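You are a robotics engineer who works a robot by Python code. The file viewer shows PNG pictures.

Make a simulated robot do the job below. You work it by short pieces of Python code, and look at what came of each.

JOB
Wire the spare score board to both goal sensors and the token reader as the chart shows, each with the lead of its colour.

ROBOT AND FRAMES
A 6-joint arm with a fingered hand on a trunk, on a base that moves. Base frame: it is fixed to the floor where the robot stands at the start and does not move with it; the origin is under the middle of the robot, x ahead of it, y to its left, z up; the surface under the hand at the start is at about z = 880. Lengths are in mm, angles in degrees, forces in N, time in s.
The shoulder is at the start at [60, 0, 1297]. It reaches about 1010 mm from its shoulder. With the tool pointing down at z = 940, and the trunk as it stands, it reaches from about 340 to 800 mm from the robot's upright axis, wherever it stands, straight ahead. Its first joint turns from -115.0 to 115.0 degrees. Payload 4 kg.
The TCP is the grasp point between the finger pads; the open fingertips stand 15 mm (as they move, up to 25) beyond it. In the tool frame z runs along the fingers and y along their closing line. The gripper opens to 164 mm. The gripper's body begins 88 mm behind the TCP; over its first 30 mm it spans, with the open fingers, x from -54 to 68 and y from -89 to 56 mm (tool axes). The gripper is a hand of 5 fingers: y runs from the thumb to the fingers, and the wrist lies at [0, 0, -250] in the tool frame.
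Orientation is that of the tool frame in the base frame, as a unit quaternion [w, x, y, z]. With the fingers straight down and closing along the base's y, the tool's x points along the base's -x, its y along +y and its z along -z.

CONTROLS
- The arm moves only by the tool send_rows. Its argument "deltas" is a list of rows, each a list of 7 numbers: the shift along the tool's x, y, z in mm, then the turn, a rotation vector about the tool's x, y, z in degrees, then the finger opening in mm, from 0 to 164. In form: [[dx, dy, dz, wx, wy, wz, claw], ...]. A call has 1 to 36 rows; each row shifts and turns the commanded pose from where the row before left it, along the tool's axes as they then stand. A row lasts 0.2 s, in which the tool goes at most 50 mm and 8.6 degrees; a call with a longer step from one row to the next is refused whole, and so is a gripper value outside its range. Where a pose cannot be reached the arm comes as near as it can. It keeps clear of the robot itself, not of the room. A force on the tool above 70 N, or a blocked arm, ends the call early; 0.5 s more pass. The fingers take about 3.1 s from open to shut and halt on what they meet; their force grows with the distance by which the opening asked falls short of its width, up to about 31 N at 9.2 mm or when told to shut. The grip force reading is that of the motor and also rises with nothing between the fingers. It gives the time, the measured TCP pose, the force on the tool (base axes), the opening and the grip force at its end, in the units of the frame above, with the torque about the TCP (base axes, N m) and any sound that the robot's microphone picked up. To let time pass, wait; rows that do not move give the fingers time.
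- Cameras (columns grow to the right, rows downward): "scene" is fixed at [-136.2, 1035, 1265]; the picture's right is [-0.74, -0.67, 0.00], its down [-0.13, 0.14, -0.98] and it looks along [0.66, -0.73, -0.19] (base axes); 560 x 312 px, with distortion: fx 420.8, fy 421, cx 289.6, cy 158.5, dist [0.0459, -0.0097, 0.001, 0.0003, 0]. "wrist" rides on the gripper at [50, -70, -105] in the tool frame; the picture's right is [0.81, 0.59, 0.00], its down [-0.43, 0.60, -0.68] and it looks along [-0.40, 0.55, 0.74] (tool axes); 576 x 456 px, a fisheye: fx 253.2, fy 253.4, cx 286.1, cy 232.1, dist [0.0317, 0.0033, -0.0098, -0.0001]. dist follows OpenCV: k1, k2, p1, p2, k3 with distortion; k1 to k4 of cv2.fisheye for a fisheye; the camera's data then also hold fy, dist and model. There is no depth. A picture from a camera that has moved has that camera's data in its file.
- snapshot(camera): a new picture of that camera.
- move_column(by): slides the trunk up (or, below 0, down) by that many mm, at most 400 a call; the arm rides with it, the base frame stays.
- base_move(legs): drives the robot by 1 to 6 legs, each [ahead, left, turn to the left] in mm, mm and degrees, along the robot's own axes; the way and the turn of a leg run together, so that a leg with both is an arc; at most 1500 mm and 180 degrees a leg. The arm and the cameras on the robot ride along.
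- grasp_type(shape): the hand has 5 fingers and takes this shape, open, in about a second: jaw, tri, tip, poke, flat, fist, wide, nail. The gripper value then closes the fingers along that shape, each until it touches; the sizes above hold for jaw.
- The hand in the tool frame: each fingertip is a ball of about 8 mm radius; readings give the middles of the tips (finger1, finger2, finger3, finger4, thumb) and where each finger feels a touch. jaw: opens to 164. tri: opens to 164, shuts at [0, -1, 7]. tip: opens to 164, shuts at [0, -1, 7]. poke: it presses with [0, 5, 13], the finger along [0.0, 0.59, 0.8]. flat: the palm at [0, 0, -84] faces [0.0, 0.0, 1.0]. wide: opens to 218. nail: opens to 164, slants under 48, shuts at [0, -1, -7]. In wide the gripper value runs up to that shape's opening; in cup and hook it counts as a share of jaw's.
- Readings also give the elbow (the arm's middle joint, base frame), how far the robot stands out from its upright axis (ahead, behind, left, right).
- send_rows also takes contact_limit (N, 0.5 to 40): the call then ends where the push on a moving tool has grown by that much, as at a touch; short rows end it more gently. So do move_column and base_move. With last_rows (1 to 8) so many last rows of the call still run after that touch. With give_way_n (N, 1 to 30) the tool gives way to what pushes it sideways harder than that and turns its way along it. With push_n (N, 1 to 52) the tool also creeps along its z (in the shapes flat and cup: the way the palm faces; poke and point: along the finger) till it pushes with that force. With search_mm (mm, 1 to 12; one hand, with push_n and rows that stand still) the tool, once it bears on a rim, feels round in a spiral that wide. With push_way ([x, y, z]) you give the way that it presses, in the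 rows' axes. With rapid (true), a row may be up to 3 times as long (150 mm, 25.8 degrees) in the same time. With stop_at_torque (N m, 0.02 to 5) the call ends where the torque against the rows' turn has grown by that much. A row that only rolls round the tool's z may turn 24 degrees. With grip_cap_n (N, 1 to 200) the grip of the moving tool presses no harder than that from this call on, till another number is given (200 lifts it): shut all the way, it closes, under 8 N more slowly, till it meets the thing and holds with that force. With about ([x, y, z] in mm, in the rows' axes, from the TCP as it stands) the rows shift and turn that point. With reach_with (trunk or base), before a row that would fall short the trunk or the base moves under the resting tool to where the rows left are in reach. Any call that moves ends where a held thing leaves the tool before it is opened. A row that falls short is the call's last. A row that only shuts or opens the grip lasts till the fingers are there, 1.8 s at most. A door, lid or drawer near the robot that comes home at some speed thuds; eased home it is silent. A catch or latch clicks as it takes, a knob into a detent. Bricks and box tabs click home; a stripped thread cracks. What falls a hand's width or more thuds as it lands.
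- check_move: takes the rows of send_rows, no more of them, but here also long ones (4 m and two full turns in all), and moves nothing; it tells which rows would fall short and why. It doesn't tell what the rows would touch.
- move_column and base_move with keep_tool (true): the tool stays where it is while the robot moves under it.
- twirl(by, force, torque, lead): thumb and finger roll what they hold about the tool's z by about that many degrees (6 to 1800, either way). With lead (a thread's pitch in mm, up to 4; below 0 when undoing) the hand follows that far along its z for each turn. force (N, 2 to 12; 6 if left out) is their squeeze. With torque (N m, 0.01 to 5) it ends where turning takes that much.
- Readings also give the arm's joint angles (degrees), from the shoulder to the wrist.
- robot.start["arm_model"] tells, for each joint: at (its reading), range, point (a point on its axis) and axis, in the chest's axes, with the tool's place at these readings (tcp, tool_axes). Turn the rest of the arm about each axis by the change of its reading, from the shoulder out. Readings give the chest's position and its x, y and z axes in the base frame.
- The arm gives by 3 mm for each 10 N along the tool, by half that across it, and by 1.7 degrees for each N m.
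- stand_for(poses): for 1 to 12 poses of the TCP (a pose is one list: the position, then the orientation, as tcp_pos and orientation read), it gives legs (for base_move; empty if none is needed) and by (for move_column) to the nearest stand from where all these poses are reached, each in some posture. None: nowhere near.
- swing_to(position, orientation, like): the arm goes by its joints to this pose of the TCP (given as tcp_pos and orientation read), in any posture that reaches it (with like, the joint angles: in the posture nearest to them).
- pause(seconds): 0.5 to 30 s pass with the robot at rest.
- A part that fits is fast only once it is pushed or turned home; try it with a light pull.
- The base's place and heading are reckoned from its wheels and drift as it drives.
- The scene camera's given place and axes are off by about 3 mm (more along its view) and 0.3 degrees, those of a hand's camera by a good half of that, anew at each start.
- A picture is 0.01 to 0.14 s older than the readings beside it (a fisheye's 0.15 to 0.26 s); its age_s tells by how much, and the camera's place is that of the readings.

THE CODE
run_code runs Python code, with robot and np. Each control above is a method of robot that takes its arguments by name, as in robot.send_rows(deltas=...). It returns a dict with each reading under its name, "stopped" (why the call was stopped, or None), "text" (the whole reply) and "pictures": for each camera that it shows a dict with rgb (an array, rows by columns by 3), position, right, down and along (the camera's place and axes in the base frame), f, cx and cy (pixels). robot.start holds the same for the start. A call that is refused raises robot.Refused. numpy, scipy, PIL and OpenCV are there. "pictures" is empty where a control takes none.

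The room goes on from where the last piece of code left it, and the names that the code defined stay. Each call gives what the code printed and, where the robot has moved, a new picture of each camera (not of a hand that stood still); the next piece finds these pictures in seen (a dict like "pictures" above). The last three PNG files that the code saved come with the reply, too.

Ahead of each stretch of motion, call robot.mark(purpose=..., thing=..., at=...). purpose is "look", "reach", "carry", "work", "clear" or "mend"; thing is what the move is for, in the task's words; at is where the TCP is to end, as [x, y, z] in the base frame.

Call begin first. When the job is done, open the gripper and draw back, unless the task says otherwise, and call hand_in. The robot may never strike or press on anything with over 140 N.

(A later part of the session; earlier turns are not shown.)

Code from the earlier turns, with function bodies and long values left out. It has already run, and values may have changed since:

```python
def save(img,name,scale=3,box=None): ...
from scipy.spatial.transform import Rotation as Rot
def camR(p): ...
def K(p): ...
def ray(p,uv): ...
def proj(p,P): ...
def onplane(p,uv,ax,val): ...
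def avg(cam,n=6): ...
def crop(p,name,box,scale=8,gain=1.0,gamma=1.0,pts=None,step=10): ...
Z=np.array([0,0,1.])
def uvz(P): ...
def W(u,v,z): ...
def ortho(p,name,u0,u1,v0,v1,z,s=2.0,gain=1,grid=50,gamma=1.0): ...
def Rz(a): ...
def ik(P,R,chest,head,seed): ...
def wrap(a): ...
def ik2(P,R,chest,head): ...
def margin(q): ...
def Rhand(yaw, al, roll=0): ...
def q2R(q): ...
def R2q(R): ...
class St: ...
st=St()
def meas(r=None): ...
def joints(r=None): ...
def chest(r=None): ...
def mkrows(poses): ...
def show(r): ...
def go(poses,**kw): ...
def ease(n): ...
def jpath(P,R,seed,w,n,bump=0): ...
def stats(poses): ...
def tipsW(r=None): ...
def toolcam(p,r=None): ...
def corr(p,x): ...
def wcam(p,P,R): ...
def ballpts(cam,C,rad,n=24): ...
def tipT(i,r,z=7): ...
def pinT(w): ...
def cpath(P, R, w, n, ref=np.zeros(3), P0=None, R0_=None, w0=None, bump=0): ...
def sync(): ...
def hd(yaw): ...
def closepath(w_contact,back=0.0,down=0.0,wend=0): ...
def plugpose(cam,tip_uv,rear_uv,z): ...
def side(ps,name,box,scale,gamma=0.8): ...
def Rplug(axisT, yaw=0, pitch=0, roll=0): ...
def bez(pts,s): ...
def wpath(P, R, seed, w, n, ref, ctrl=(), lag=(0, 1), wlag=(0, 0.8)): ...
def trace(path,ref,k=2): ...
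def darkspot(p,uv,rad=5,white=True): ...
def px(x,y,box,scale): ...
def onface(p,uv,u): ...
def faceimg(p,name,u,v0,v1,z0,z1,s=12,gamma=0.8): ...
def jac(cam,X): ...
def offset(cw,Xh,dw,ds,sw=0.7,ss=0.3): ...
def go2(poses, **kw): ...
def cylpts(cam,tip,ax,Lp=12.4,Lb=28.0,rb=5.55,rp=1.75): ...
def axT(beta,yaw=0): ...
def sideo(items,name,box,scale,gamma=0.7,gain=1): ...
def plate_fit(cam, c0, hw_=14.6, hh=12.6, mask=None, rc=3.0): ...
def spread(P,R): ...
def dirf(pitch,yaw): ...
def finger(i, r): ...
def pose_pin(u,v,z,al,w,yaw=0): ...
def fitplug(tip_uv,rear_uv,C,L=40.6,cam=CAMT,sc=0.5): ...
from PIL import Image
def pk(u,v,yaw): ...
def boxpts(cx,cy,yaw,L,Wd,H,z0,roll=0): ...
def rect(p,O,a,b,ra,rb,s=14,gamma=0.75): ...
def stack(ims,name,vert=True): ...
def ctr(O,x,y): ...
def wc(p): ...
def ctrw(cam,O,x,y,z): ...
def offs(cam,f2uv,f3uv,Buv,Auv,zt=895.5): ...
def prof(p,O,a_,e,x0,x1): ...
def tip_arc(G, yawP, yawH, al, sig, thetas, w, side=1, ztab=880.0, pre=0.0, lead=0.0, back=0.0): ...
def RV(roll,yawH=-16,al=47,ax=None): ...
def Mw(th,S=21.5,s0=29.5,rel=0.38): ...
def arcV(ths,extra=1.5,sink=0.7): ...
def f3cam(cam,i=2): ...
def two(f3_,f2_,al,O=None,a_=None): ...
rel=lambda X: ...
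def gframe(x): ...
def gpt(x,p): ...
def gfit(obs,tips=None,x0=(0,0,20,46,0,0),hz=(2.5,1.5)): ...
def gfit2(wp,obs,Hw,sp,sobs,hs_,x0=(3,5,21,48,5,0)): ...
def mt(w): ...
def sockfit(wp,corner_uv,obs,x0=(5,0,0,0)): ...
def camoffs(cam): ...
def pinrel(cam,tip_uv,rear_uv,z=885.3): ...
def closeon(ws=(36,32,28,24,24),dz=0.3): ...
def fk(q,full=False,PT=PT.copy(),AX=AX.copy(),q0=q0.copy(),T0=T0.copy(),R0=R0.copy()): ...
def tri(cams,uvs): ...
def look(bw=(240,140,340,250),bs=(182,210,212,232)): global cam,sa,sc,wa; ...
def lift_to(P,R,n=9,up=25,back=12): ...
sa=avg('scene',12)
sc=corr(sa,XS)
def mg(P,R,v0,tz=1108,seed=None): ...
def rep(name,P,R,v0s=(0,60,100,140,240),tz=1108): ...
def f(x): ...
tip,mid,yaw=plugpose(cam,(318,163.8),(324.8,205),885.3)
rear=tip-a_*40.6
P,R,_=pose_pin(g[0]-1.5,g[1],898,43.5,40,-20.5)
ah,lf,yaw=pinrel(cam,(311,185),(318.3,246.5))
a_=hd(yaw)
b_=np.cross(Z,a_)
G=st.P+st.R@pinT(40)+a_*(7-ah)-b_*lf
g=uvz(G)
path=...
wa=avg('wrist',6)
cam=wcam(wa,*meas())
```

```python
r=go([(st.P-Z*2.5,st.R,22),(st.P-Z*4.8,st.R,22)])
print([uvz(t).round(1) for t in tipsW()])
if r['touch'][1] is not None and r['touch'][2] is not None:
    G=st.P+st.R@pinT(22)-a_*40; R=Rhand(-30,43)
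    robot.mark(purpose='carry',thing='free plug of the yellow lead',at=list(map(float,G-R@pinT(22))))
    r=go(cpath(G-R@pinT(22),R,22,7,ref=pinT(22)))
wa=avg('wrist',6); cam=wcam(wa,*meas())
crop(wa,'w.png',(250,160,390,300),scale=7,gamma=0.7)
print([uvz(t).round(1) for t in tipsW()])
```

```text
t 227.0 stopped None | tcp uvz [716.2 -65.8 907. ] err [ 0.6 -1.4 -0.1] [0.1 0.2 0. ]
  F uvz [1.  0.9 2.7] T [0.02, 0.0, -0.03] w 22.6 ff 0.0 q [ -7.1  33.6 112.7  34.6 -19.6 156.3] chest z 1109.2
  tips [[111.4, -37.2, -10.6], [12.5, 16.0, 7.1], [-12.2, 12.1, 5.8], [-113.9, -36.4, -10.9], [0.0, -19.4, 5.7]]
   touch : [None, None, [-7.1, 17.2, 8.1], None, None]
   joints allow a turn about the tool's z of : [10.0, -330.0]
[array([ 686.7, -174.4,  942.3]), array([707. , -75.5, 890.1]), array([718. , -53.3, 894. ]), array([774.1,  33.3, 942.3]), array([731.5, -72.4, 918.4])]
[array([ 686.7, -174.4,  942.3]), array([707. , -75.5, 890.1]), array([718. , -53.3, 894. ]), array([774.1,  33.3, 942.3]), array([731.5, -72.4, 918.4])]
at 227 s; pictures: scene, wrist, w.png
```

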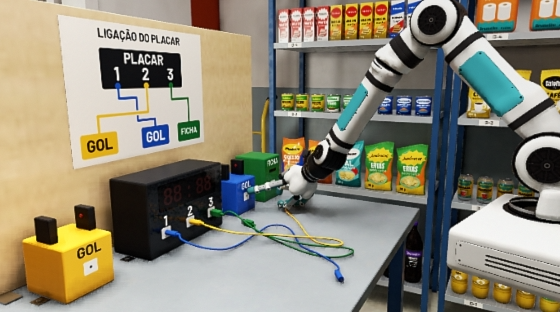

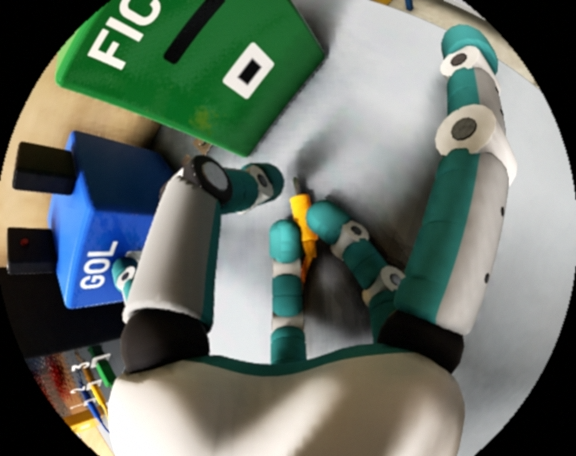

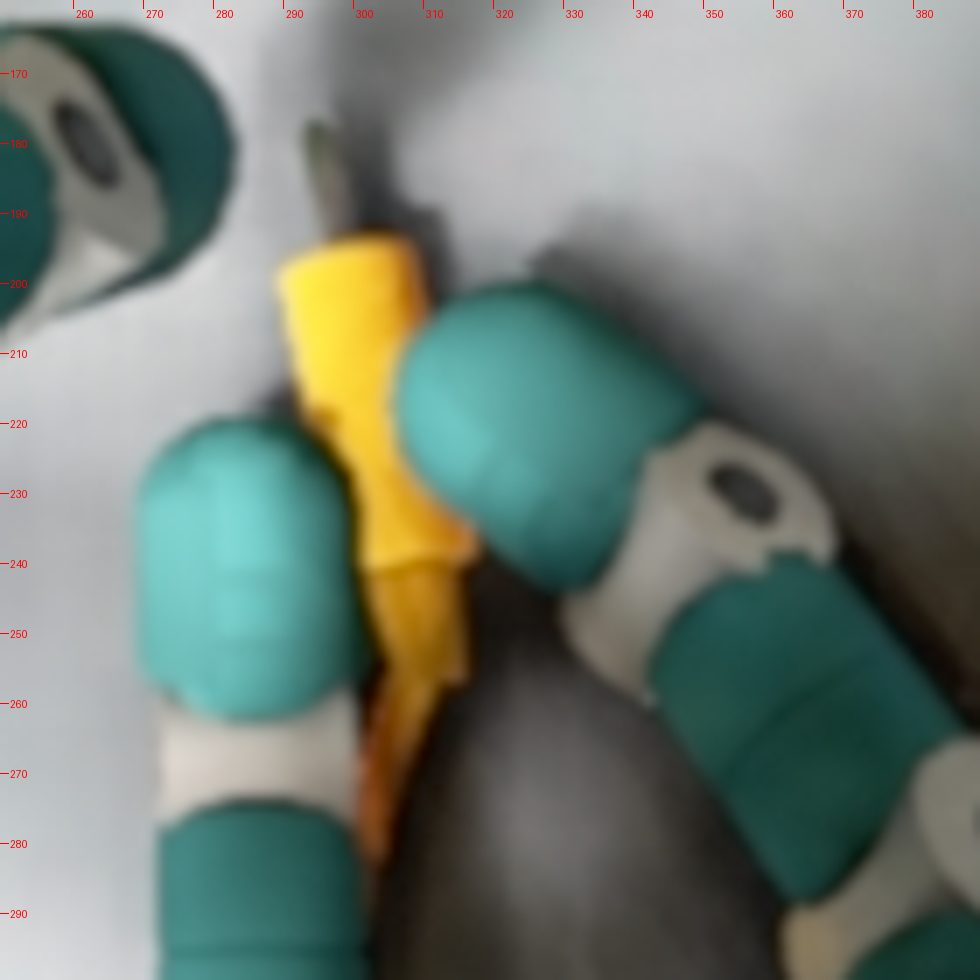

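```python
G0=st.P+st.R@pinT(22)+b_*2.2; G=G0-a_*40+b_*2; R=Rhand(-30,43)
robot.mark(purpose='carry',thing='free plug of the yellow lead',at=list(map(float,G-R@pinT(22))))
p1=(G0-a_*0.5-st.R@pinT(22),st.R,22)
r=go([p1]+cpath(G-R@pinT(22),R,22,7,ref=pinT(22),P0=p1[0]))
wa=avg('wrist',6); cam=wcam(wa,*meas())
crop(wa,'w.png',(250,160,390,300),scale=7,gamma=0.7)
print([uvz(t).round(1) for t in tipsW()])
```

```text
t 228.9 stopped None | tcp uvz [687.1 -39.1 906.1] err [-0.9 -2.2 -0.6] [-0.2 -0.1  0.2]
  F uvz [ 0.8 -0.8  0. ] T [-0.04, 0.02, -0.03] w 23.0 ff 0.1 q [-12.1  30.6 115.6  62.7 -21.4 137.5] chest z 1109.1
  tips [[111.4, -37.2, -10.6], [10.2, 15.3, 7.2], [-11.3, 17.1, 7.1], [-113.5, -37.5, -10.5], [0.0, -19.4, 5.7]]
   touch : [None, [4.8, 17.4, 8.6], [-6.2, 18.3, 7.9], None, None]
   joints allow a turn about the tool's z of : [30.0, -310.0]
[array([ 646.9, -144.4,  940.9]), array([677.6, -45.5, 890. ]), array([687.2, -26.2, 888.7]), array([759.1,  50.5, 940.4]), array([702.2, -47.7, 916.4])]
at 229 s; pictures: scene, wrist, w.png
```

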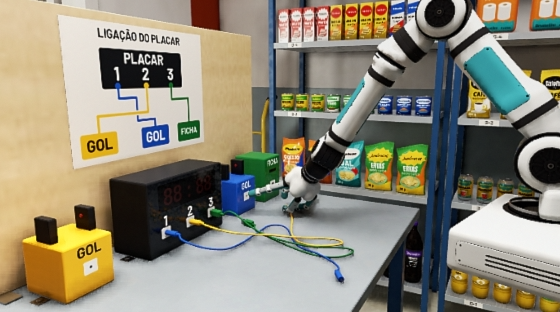

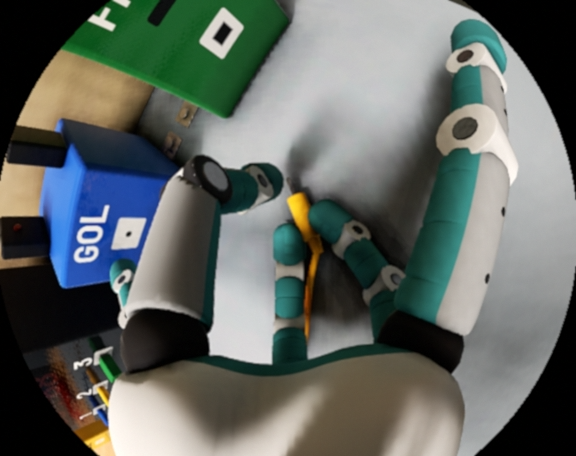

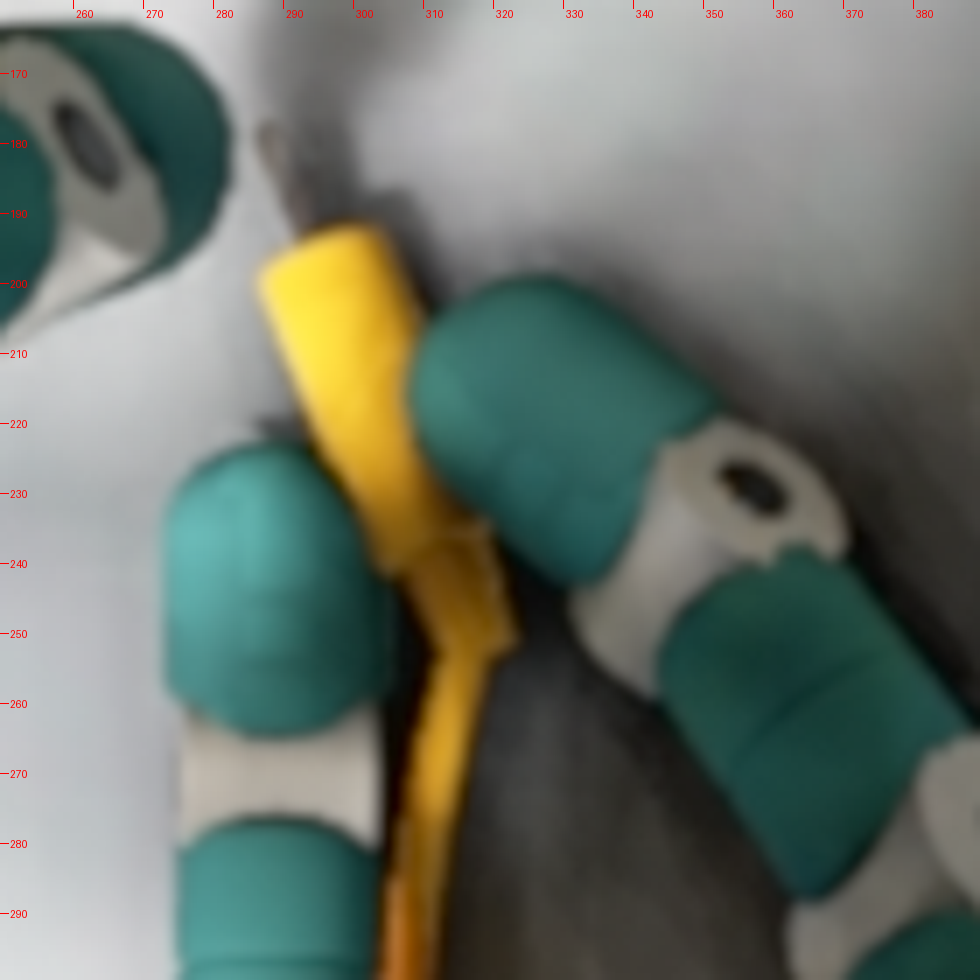

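```python
from scipy.interpolate import CubicSpline
def spath(pts,yaws,als,n,w,rolls=None):
    pts=np.array(pts,float); d=np.r_[0,np.cumsum(np.linalg.norm(np.diff(pts,axis=0),axis=1))]
    cs=CubicSpline(d,pts,bc_type='natural'); tt=np.linspace(0,d[-1],600); L=np.r_[0,np.cumsum(np.linalg.norm(np.diff(cs(tt),axis=0),axis=1))]
    out=[]
    for s in ease(n):
        t=np.interp(s*L[-1],L,tt); p=cs(t); R=Rhand(np.interp(t,d,yaws),np.interp(t,d,als),0 if rolls is None else np.interp(t,d,rolls))
        out.append((W(*p)-R@pinT(w),R,w))
    return out
def qs(path,k=3):
    c,h=chest(); q=joints(); mm=99
    for i,(p,rr,w_) in enumerate(path):
        q,e=ik(p,rr,c,h,q); mm=min(mm,margin(q))
        if i%k==k-1 or i==len(path)-1: print(q.round(0),round(margin(q)),round(e,1))
    print('least',round(mm))
g=uvz(st.P+st.R@pinT(22)); print(g)
path=spath([g,g+[-14,9,22],(632,60,930),(605,260,934),(632,460,928),(680,540,921),(712,553,918)],[-30,-30,-25,-14,-4,0,0],[43,43,43,42.5,42,41.5,41],22,22)
stats(path); trace(path,pinT(22),2); qs(path)
```

```text
[683.34548454 -34.27623604 890.7       ]
n 22 max step 40.3 2.3
[676. -30. 903.] dip 43.0 yaw -30.0 roll 0.0 f1 [ 639. -140.  953.] f4 [752.  56. 953.] 22
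[654.  -3. 927.] dip 43.0 yaw -28.0 roll 0.0 f1 [ 621. -114.  977.] f4 [728.  86. 977.] 22
[631.  64. 930.] dip 43.0 yaw -25.0 roll 0.0 f1 [604. -48. 980.] f4 [699. 158. 980.] 22
[614. 143. 930.] dip 43.0 yaw -21.0 roll 0.0 f1 [595.  29. 981.] f4 [675. 241. 981.] 22
[606. 222. 933.] dip 43.0 yaw -16.0 roll 0.0 f1 [596. 107. 984.] f4 [659. 325. 984.] 22
[606. 302. 934.] dip 42.0 yaw -12.0 roll 0.0 f1 [604. 187. 985.] f4 [650. 409. 985.] 22
[614. 382. 932.] dip 42.0 yaw -8.0 roll -0.0 f1 [620. 267. 983.] f4 [651. 491. 983.] 22
[632. 460. 928.] dip 42.0 yaw -4.0 roll 0.0 f1 [646. 346. 979.] f4 [661. 571. 979.] 22
[662. 525. 923.] dip 42.0 yaw -1.0 roll -0.0 f1 [682. 411. 974.] f4 [686. 637. 974.] 22
[698. 548. 919.] dip 41.0 yaw -0.0 roll 0.0 f1 [719. 435. 970.] f4 [719. 662. 970.] 22
[712. 553. 918.] dip 41.0 yaw 0.0 roll 0.0 f1 [733. 440. 969.] f4 [733. 666. 969.] 22
[-14.  26. 119.  68. -21. 133.] 28 0.0
[-23.  20. 126.  72. -24. 133.] 21 0.0
[-38.  19. 127.  80. -29. 131.] 20 0.0
[-50.  24. 119.  90. -32. 125.] 28 0.0
[-59.  33. 105.  99. -34. 116.] 42 0.0
[-62.  45.  85. 109. -36. 103.] 45 0.0
[-61.  53.  71. 115. -36.  94.] 45 0.0
[-61.  53.  70. 115. -36.  93.] 45 0.0
least 20
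at 229 s; pictures: none, as the robot has not moved
```

```python
robot.mark(purpose='carry',thing='yellow lead plug to the yellow goal sensor',at=list(map(float,path[-1][0])))
r=go(path)
look(bw=(200,90,360,270),bs=(78,248,135,290))
```

```text
t 233.7 stopped None | tcp uvz [717.  551.9 933. ] err [ 0.2 -1.1 -1.2] [-0.1  0.2 -0.1]
  F uvz [ 0.8  1.3 -0.2] T [0.01, -0.03, 0.0] w 22.8 ff 0.1 q [-60.7  52.8  70.7 115.5 -36.2  92.9] chest z 1107.8
  tips [[111.4, -37.2, -10.6], [11.4, 15.3, 6.5], [-9.8, 14.5, 5.7], [-113.5, -37.5, -10.5], [0.0, -19.4, 5.7]]
   joints allow a turn about the tool's z of : [80.0, -260.0]
[array([711.8, 540.5, 917.2]), array([711.7, 561.7, 918.3]), array([734.1, 551.9, 943.8])]
at 234 s; pictures: scene, wrist, w.png, s.png
```

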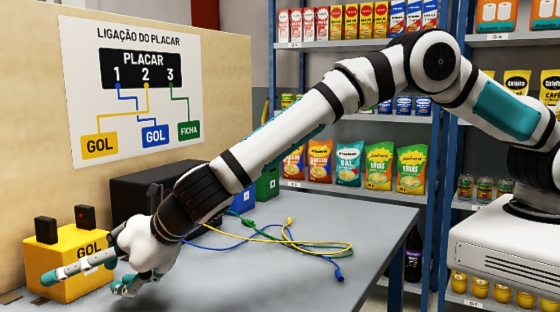

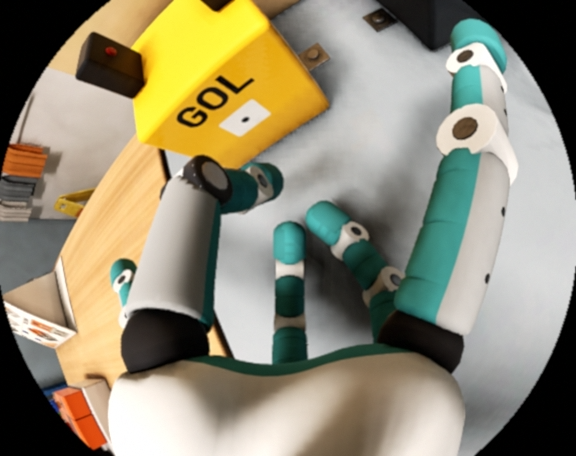

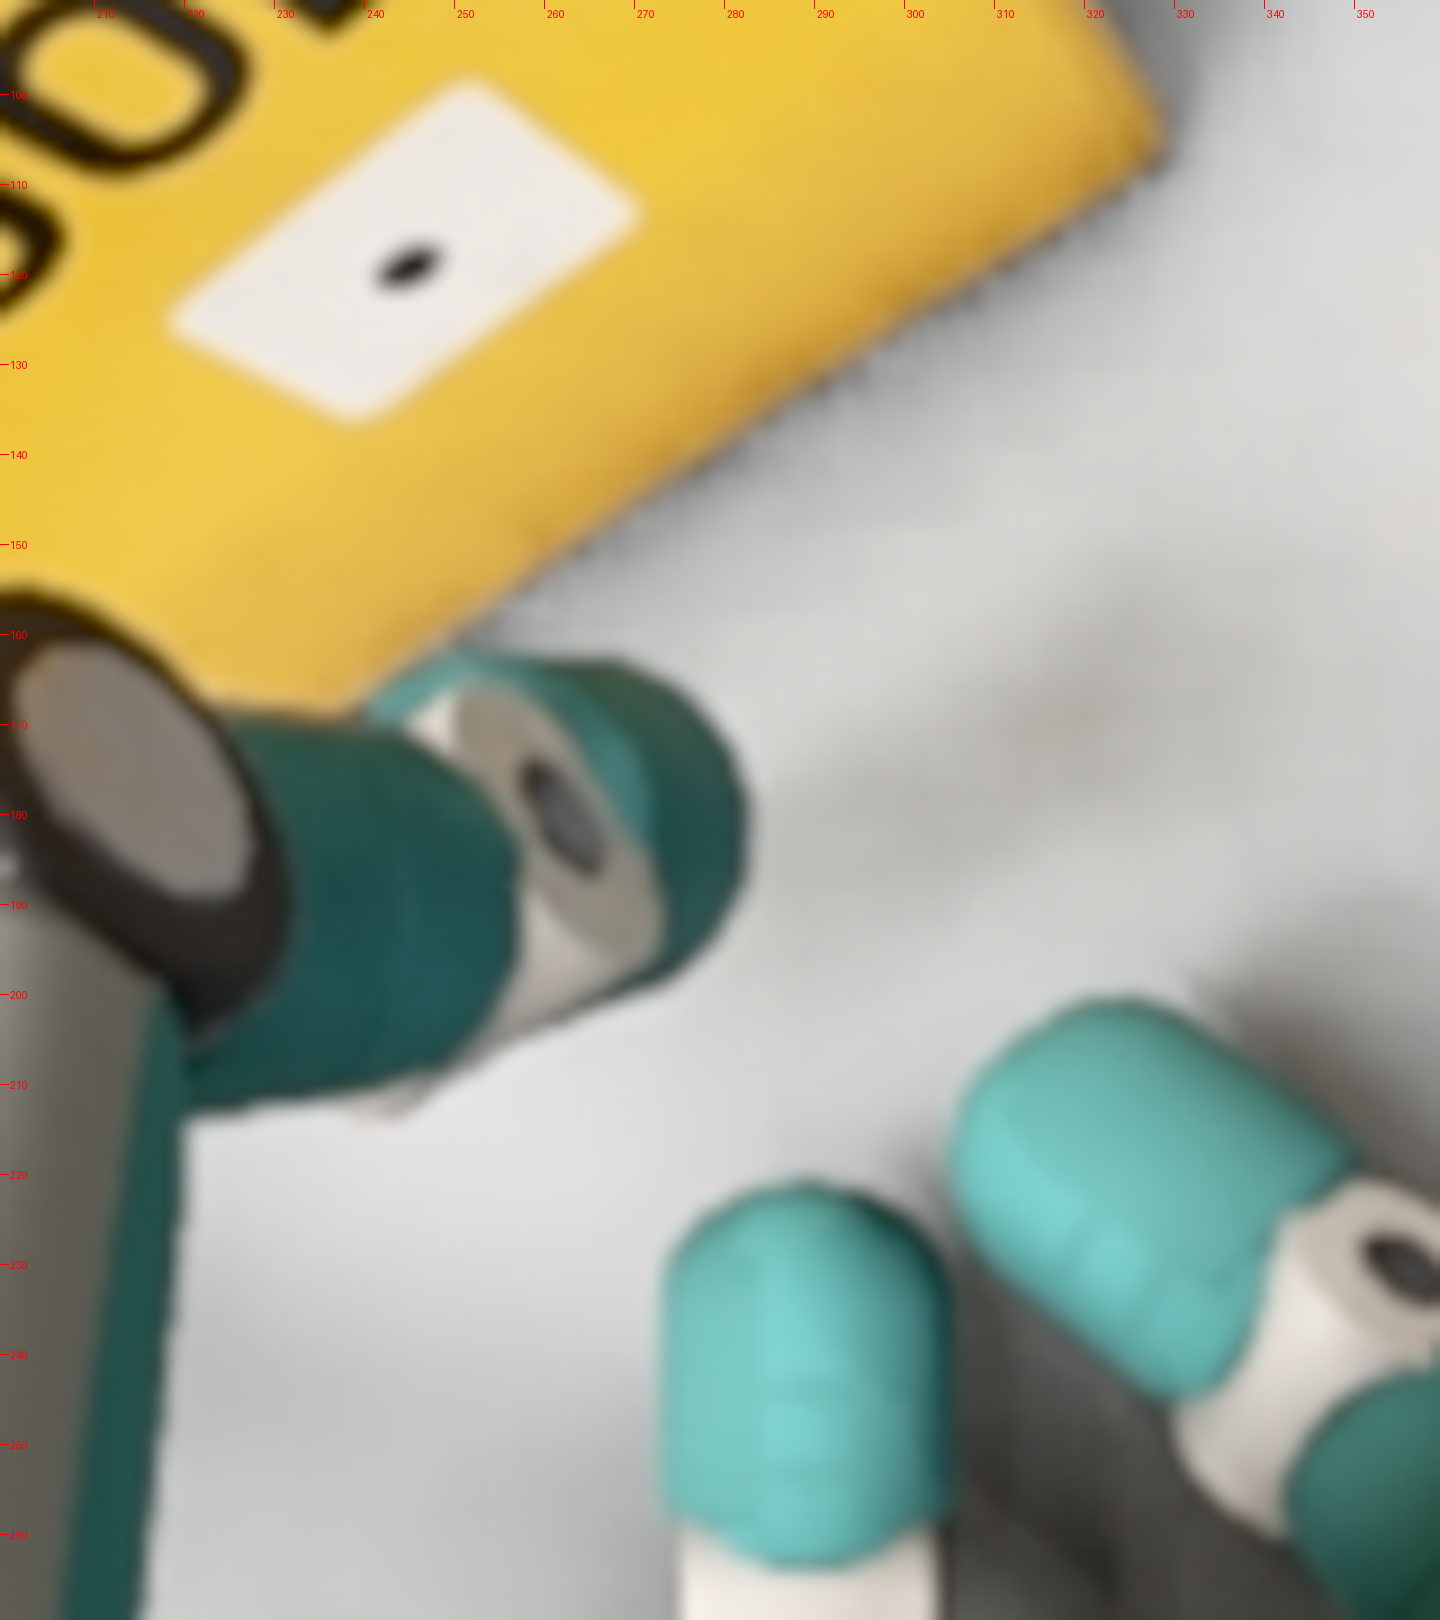

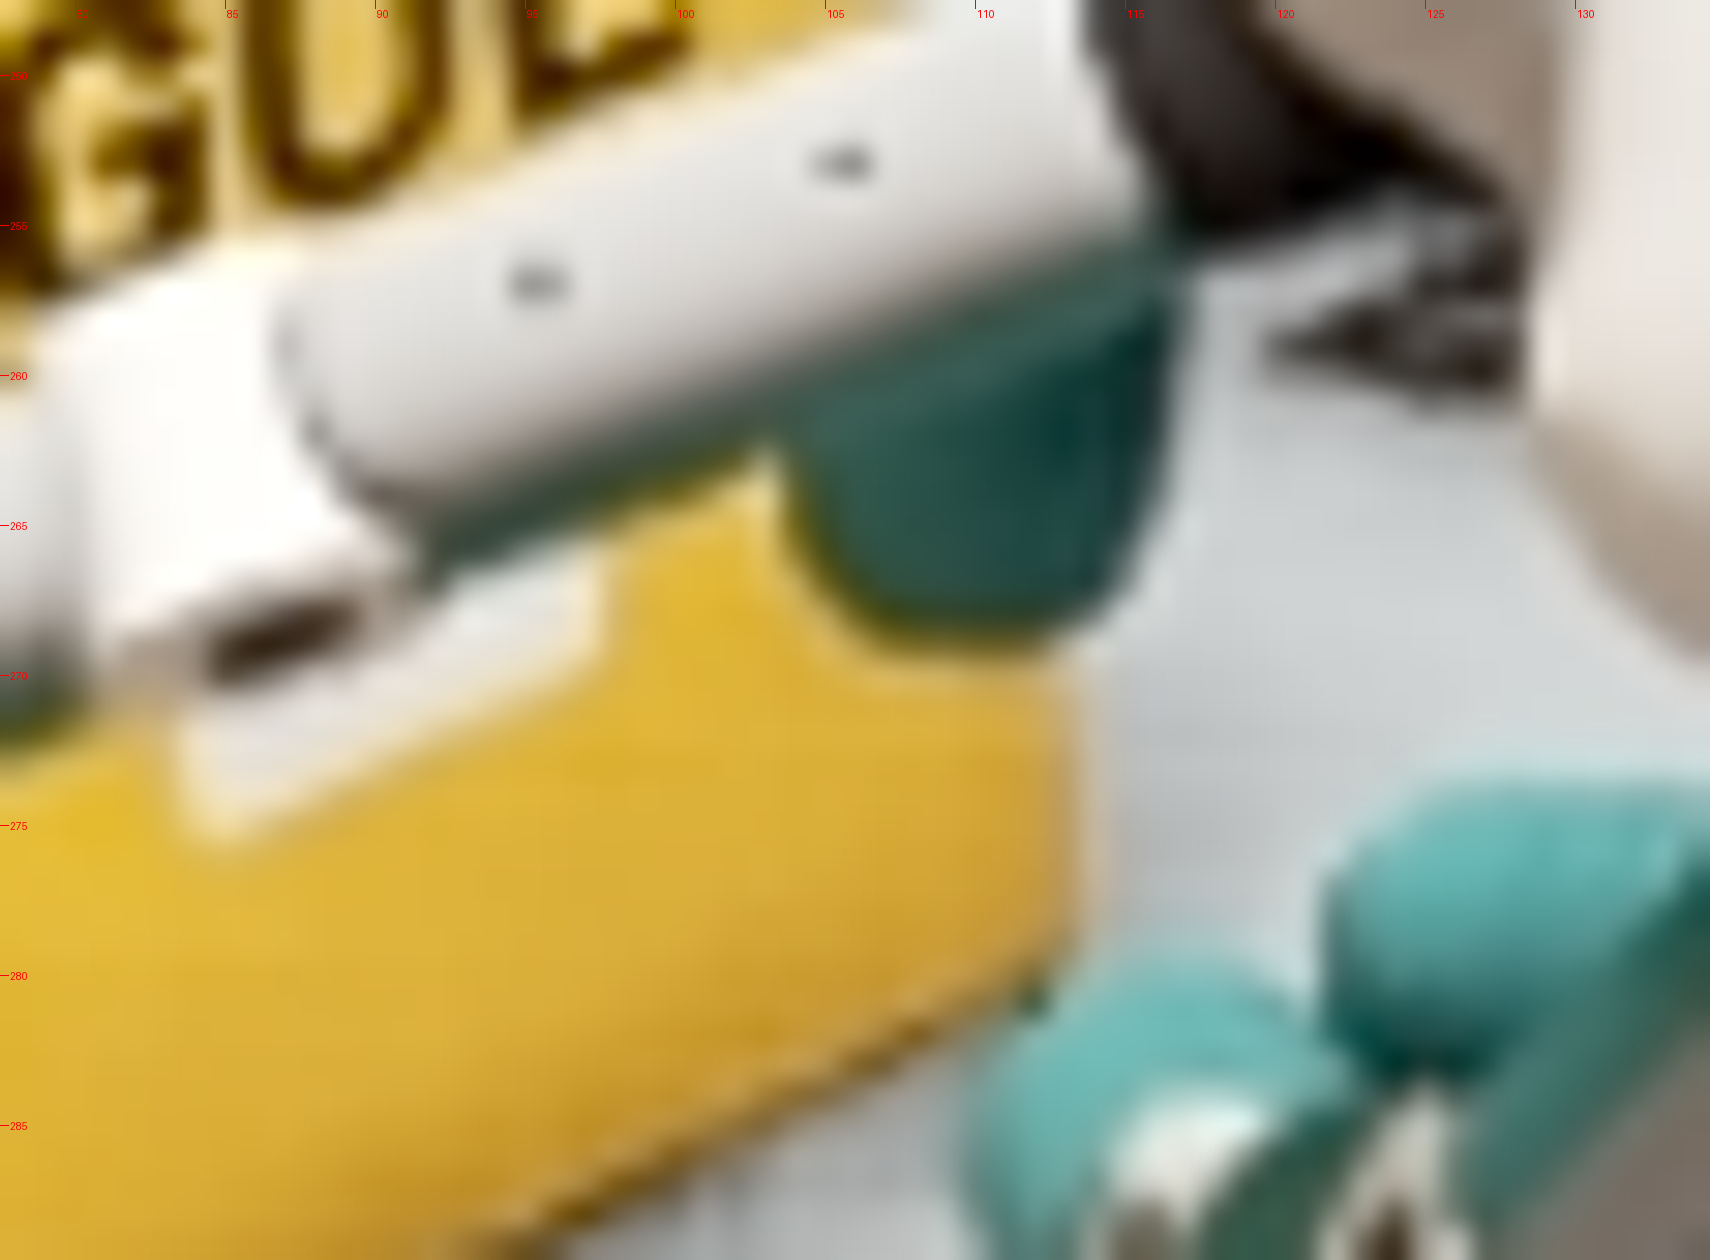

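```python
camY=cam
HY,e=tri([cam,sc],[(245,119.3),(90.5,266.2)]); print('sY',uvz(HY).round(1),e)
print([uvz(x).round(1) for x in onplane(cam,[(329,107),(250,160)],2,879.7)])
crop(sa,'s.png',(235,200,365,290),scale=9,gamma=0.8)
im=ortho(sc,'o.png',380,780,-100,340,884,s=2.5,grid=20,gamma=0.8)
crop(sa,'w.png',(272,208,308,240),scale=26,gamma=0.9,step=5)
```

```text
sY [790.1 552.7 927.6] [array([1.9, 1.1]), array([-0.7, -0.5])]
[array([793.2, 504.6, 879.7]), array([792.9, 584.1, 879.7])]
at 234 s; pictures: s.png, o.png, w.png
```

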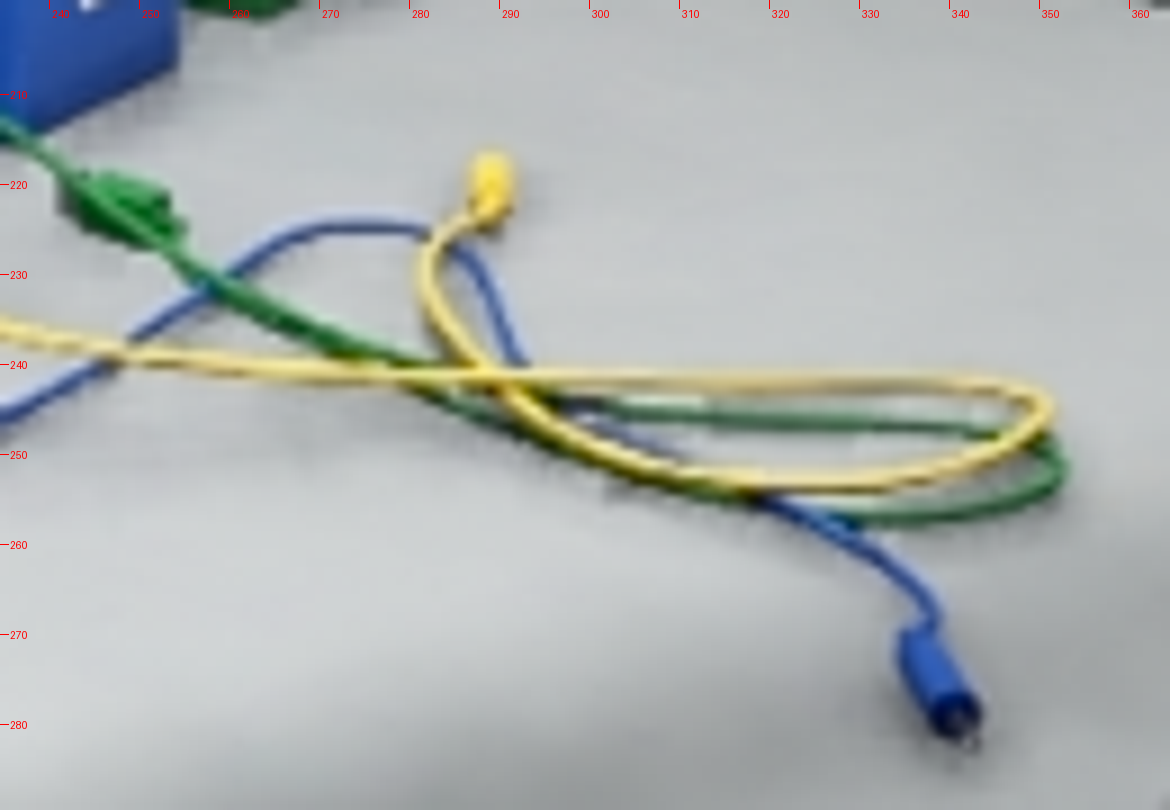

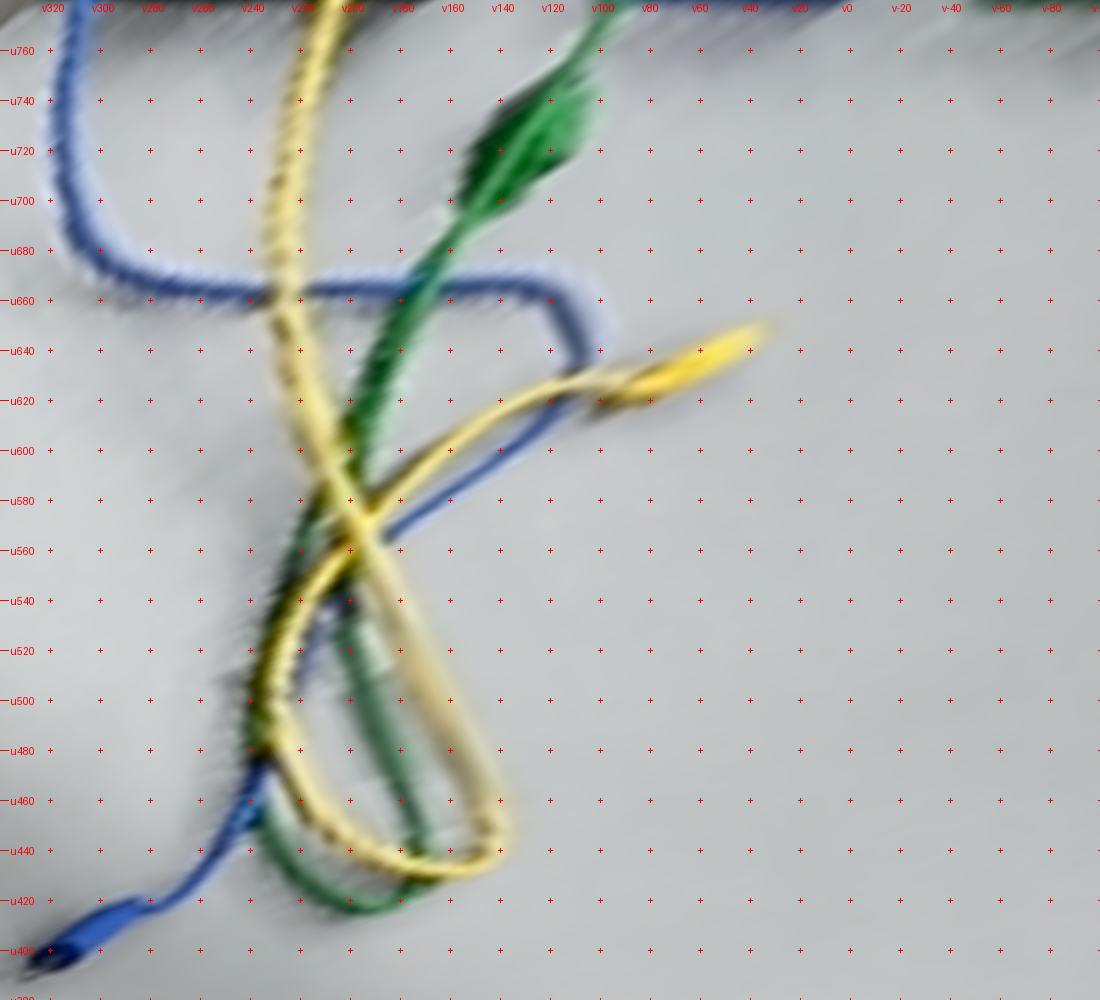

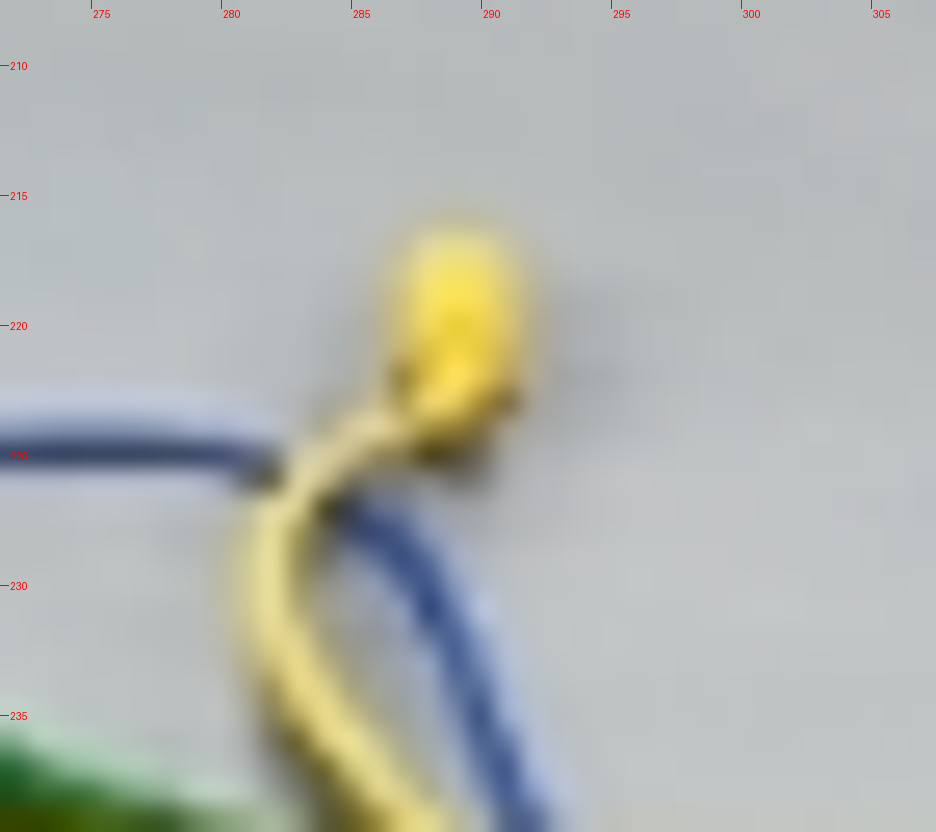

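```python
def Rdown(th,tilt=0):
    y=-hd(th); z=-Z; x=np.cross(y,z); return Rot.from_rotvec(x*np.radians(tilt)).as_matrix()@np.array([x,y,z]).T
c,h=chest()
for nm,p,th in [('hover',(631,65,985),26),('pick',(631,65,880),26),('set',(630,520,880),90),('set up',(630,520,930),90),('set2',(650,540,880),90)]:
    q,e=ik(W(*p),Rdown(th),c,h,np.array([-20,30,90,0,60,140.])); print(nm,q.round(0),round(margin(q)),round(e,1))
path=wpath(W(628,62,985),Rdown(26),np.array([-20,30,90,0,60,140.]),90,20,np.zeros(3),ctrl=[W(660,540,1040),W(620,250,1040)],wlag=(0.3,1))
stats(path); trace(path,np.zeros(3),1)
```

```text
hover [-14.  29.  91.  -0.  61. 152.] 20 0.0
pick [-14.  37.  94.  -0.  49. 152.] 20 0.0
set [-53.  62.  50.   0.  69. 127.] 12 0.0
set up [-53.  59.  48.   0.  73. 127.] 8 0.0
set2 [-53.  71.  33.   0.  76. 128.] 5 0.0
q [-61.  53.  70. 115. -36.  93.] -> [-13.  28.  92.  -0.  60. 152.] margin 20 0.0
least margin 20
n 20 max step 43.4 6.6
[716. 553. 936.] dip 41.0 yaw 1.0 roll -0.0 f1 [733. 440. 971.] f4 [730. 666. 971.] 22
[712. 551. 942.] dip 40.0 yaw 3.0 roll -0.0 f1 [732. 439. 977.] f4 [723. 665. 978.] 22
[707. 548. 952.] dip 39.0 yaw 6.0 roll -1.0 f1 [732. 436. 986.] f4 [711. 661. 989.] 22
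[699. 540. 965.] dip 39.0 yaw 10.0 roll -1.0 f1 [732. 430. 998.] f4 [ 695.  653. 1002.] 22
[690. 525. 979.] dip 38.0 yaw 15.0 roll -2.0 f1 [ 731.  418. 1010.] f4 [ 677.  637. 1018.] 22
[680. 503. 992.] dip 39.0 yaw 21.0 roll -3.0 f1 [ 730.  399. 1021.] f4 [ 658.  613. 1033.] 22
[ 671.  477. 1002.] dip 39.0 yaw 26.0 roll -4.0 f1 [ 729.  376. 1029.] f4 [ 643.  584. 1046.] 22
[ 663.  446. 1010.] dip 41.0 yaw 30.0 roll -5.0 f1 [ 727.  348. 1035.] f4 [ 630.  551. 1055.] 28
[ 655.  411. 1016.] dip 43.0 yaw 34.0 roll -6.0 f1 [ 725.  316. 1038.] f4 [ 619.  515. 1063.] 35
[ 648.  373. 1020.] dip 46.0 yaw 37.0 roll -7.0 f1 [ 722.  281. 1039.] f4 [ 611.  477. 1067.] 41
[ 642.  333. 1021.] dip 49.0 yaw 39.0 roll -7.0 f1 [ 719.  243. 1039.] f4 [ 605.  437. 1068.] 48
[ 637.  291. 1021.] dip 53.0 yaw 41.0 roll -8.0 f1 [ 717.  203. 1036.] f4 [ 601.  396. 1066.] 54
[ 633.  249. 1018.] dip 58.0 yaw 43.0 roll -8.0 f1 [ 714.  162. 1032.] f4 [ 600.  355. 1061.] 61
[ 630.  205. 1014.] dip 64.0 yaw 44.0 roll -7.0 f1 [ 712.  120. 1026.] f4 [ 600.  314. 1053.] 67
[ 628.  163. 1008.] dip 70.0 yaw 45.0 roll -6.0 f1 [ 711.   77. 1018.] f4 [ 602.  275. 1041.] 74
[ 627.  125. 1001.] dip 77.0 yaw 46.0 roll -4.0 f1 [ 710.   40. 1011.] f4 [ 605.  239. 1028.] 80
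[627.  97. 994.] dip 82.0 yaw 47.0 roll -3.0 f1 [ 710.   11. 1005.] f4 [ 607.  213. 1015.] 84
[627.  77. 989.] dip 87.0 yaw 48.0 roll -1.0 f1 [ 710.   -8. 1000.] f4 [ 610.  194. 1005.] 87
[628.  66. 986.] dip 89.0 yaw 48.0 roll -0.0 f1 [711. -20. 997.] f4 [611. 183. 998.] 89
[628.  62. 985.] dip 90.0 yaw 0.0 roll 0.0 f1 [711. -24. 996.] f4 [611. 180. 996.] 90
at 234 s; pictures: none, as the robot has not moved
```

```python
robot.mark(purpose='mend',thing='free plug of the yellow lead',at=list(map(float,W(631,65,880))))
r=go(path,grip_cap_n=200)
r=robot.grasp_type(shape='nail'); st.r=r; st.w=164.; print(r['text'])
wa=avg('wrist',6); cam=wcam(wa,*meas())
Image.fromarray(np.clip(255*(wa['rgb']/255)**0.8,0,255).astype(np.uint8)).resize((1152,912),Image.BICUBIC).save('w.png')
im=ortho(cam,'o.png',560,700,0,160,885.3,s=6,grid=20,gamma=0.8)
```

```text
t 238.0 stopped None | tcp uvz [629.5  62.3 983.5] err [ 1.5  0.3 -1.5] [ 0.2 -0.2  0.2]
  F uvz [0.2 0.6 0.2] T [-0.01, 0.0, -0.02] w 89.3 ff 0.1 q [-13.6  27.8  92.    0.2  59.8 151.5] chest z 1107.6
  tips [[111.4, -37.2, -10.6], [30.7, 42.0, 5.9], [-31.3, 41.3, 5.8], [-113.5, -37.5, -10.5], [0.3, -52.2, 6.0]]
   joints allow a turn about the tool's z of : [20.0, -320.0]
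clock: 238.9
tcp_pos: [588.9, 231.3, 983.3]
orientation: [-0.002, 0.914, -0.406, 0.001]
ft_force: [0.4, 0.4, 0.5]
torque: [-0.02, -0.01, 0.02]
width: 157.2
finger_force: 0.1
shape: nail
fingertips: [[111.4, -37.2, -10.6], [52.8, 71.6, 7.5], [-52.2, 72.3, 7.1], [-113.5, -37.5, -10.5], [0.1, -90.4, 7.1]]
joint angles: [-13.6, 27.8, 0.0, 92.0, 0.3, 59.7, 151.6]
elbow: [226.4, 141.6, 1399.6]
trunk travel left (down, up): [-636.0, 354.0]
robot x, y, heading: [-25.2, 93.2, -0.0]
stands out: [733.0, 334.0, 308.0, 308.0]
chest position: [-25.4, 96.0, 1107.6]
chest axes: [[1.0, 0.0004, -0.0016], [-0.0005, 1.0, -0.0014], [0.0016, 0.0014, 1.0]]
at 239 s; pictures: scene, wrist, w.png, o.png
```

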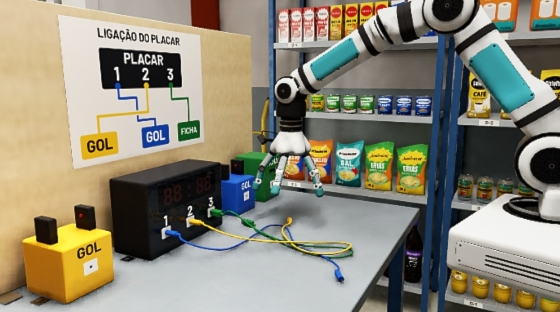

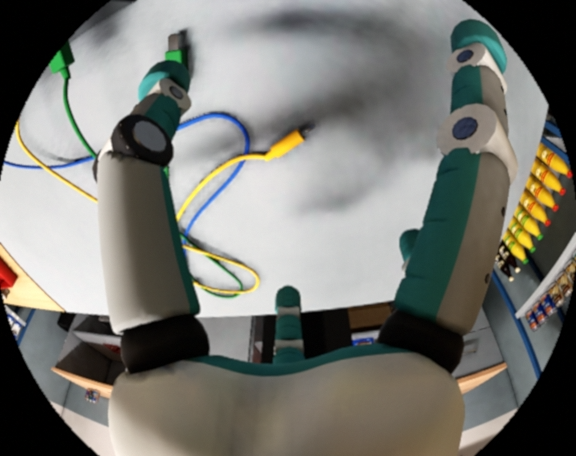

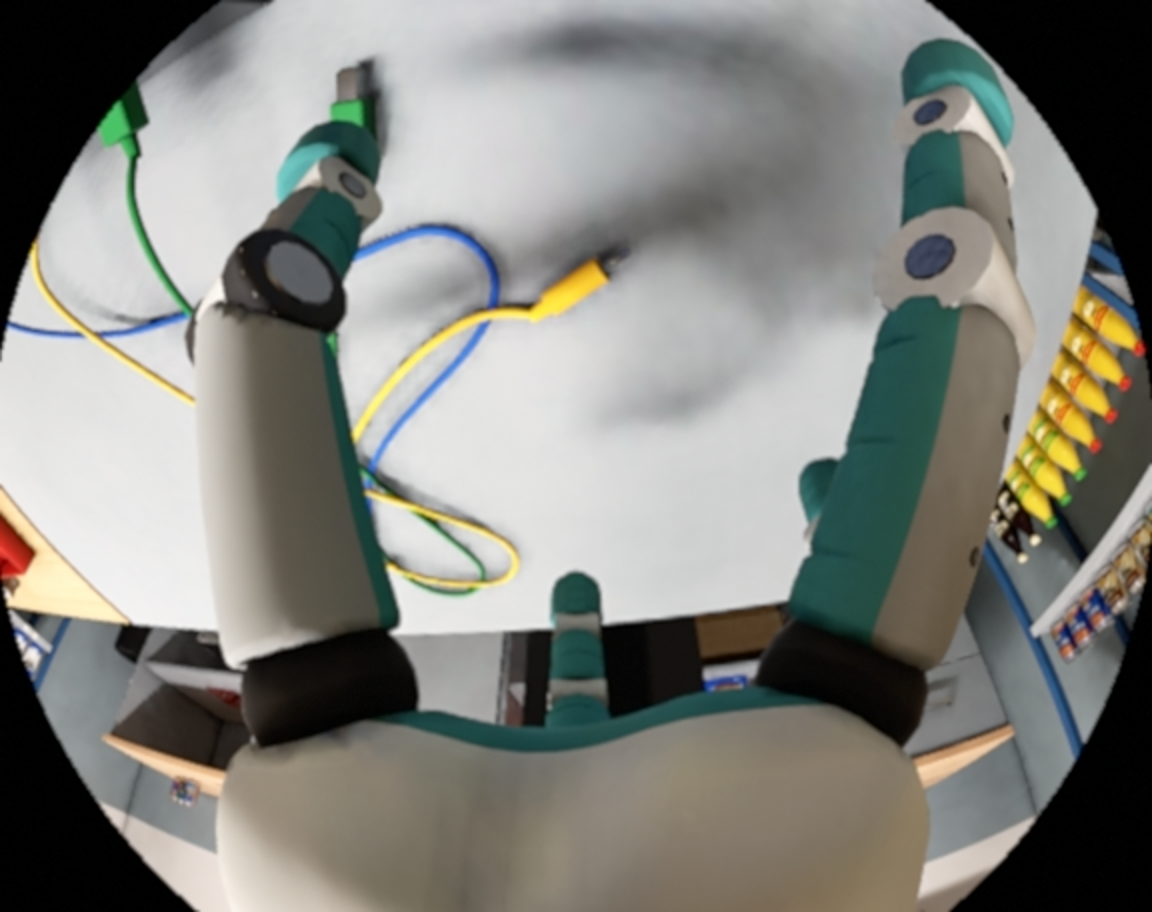

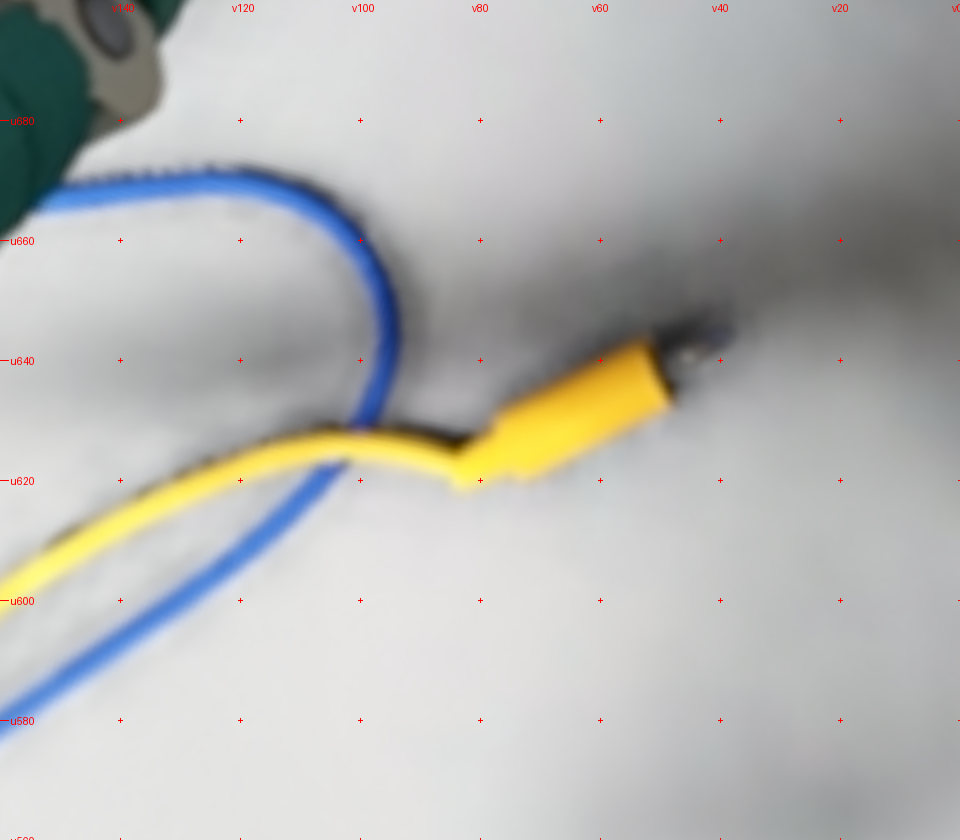

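```python
R=Rdown(26.5); P=W(631.2,63,906)
path=cpath(P,R,24,13); path=[(p,rr,max(24,164-11.5*(i+1))) for i,(p,rr,w_) in enumerate(path)]+[(P,R,24)]
r=go(path)
wa=avg('wrist',6); cam=wcam(wa,*meas())
crop(wa,'w.png',(230,150,380,300),scale=7,gamma=0.7)
sa=avg('scene',8); crop(sa,'s.png',(260,190,320,235),scale=16,gamma=0.8)
print([uvz(t).round(1) for t in tipsW()])
```

```text
t 242.3 stopped None | tcp uvz [630.9  62.  905.1] err [-0.3 -1.  -0.9] [0.2 0.1 0.1]
  F uvz [-0.8  0.   0.2] T [-0.03, -0.01, 0.02] w 25.8 ff 0.1 q [-13.6  34.5  94.    0.2  51.4 151.1] chest z 1107.6
  tips [[113.6, -37.3, -11.3], [10.6, 16.5, -8.2], [-10.7, 15.9, -7.9], [-111.5, -35.7, -9.8], [-0.3, -21.2, -7.8]]
   joints allow a turn about the tool's z of : [20.0, -320.0]
[array([715.1, -23. , 916.1]), array([620.9,  45.1, 913.3]), array([611.9,  64.4, 913. ]), array([612.9, 177.6, 915.2]), array([649.7,  71.7, 912.9])]
at 242 s; pictures: scene, wrist, w.png, s.png
```

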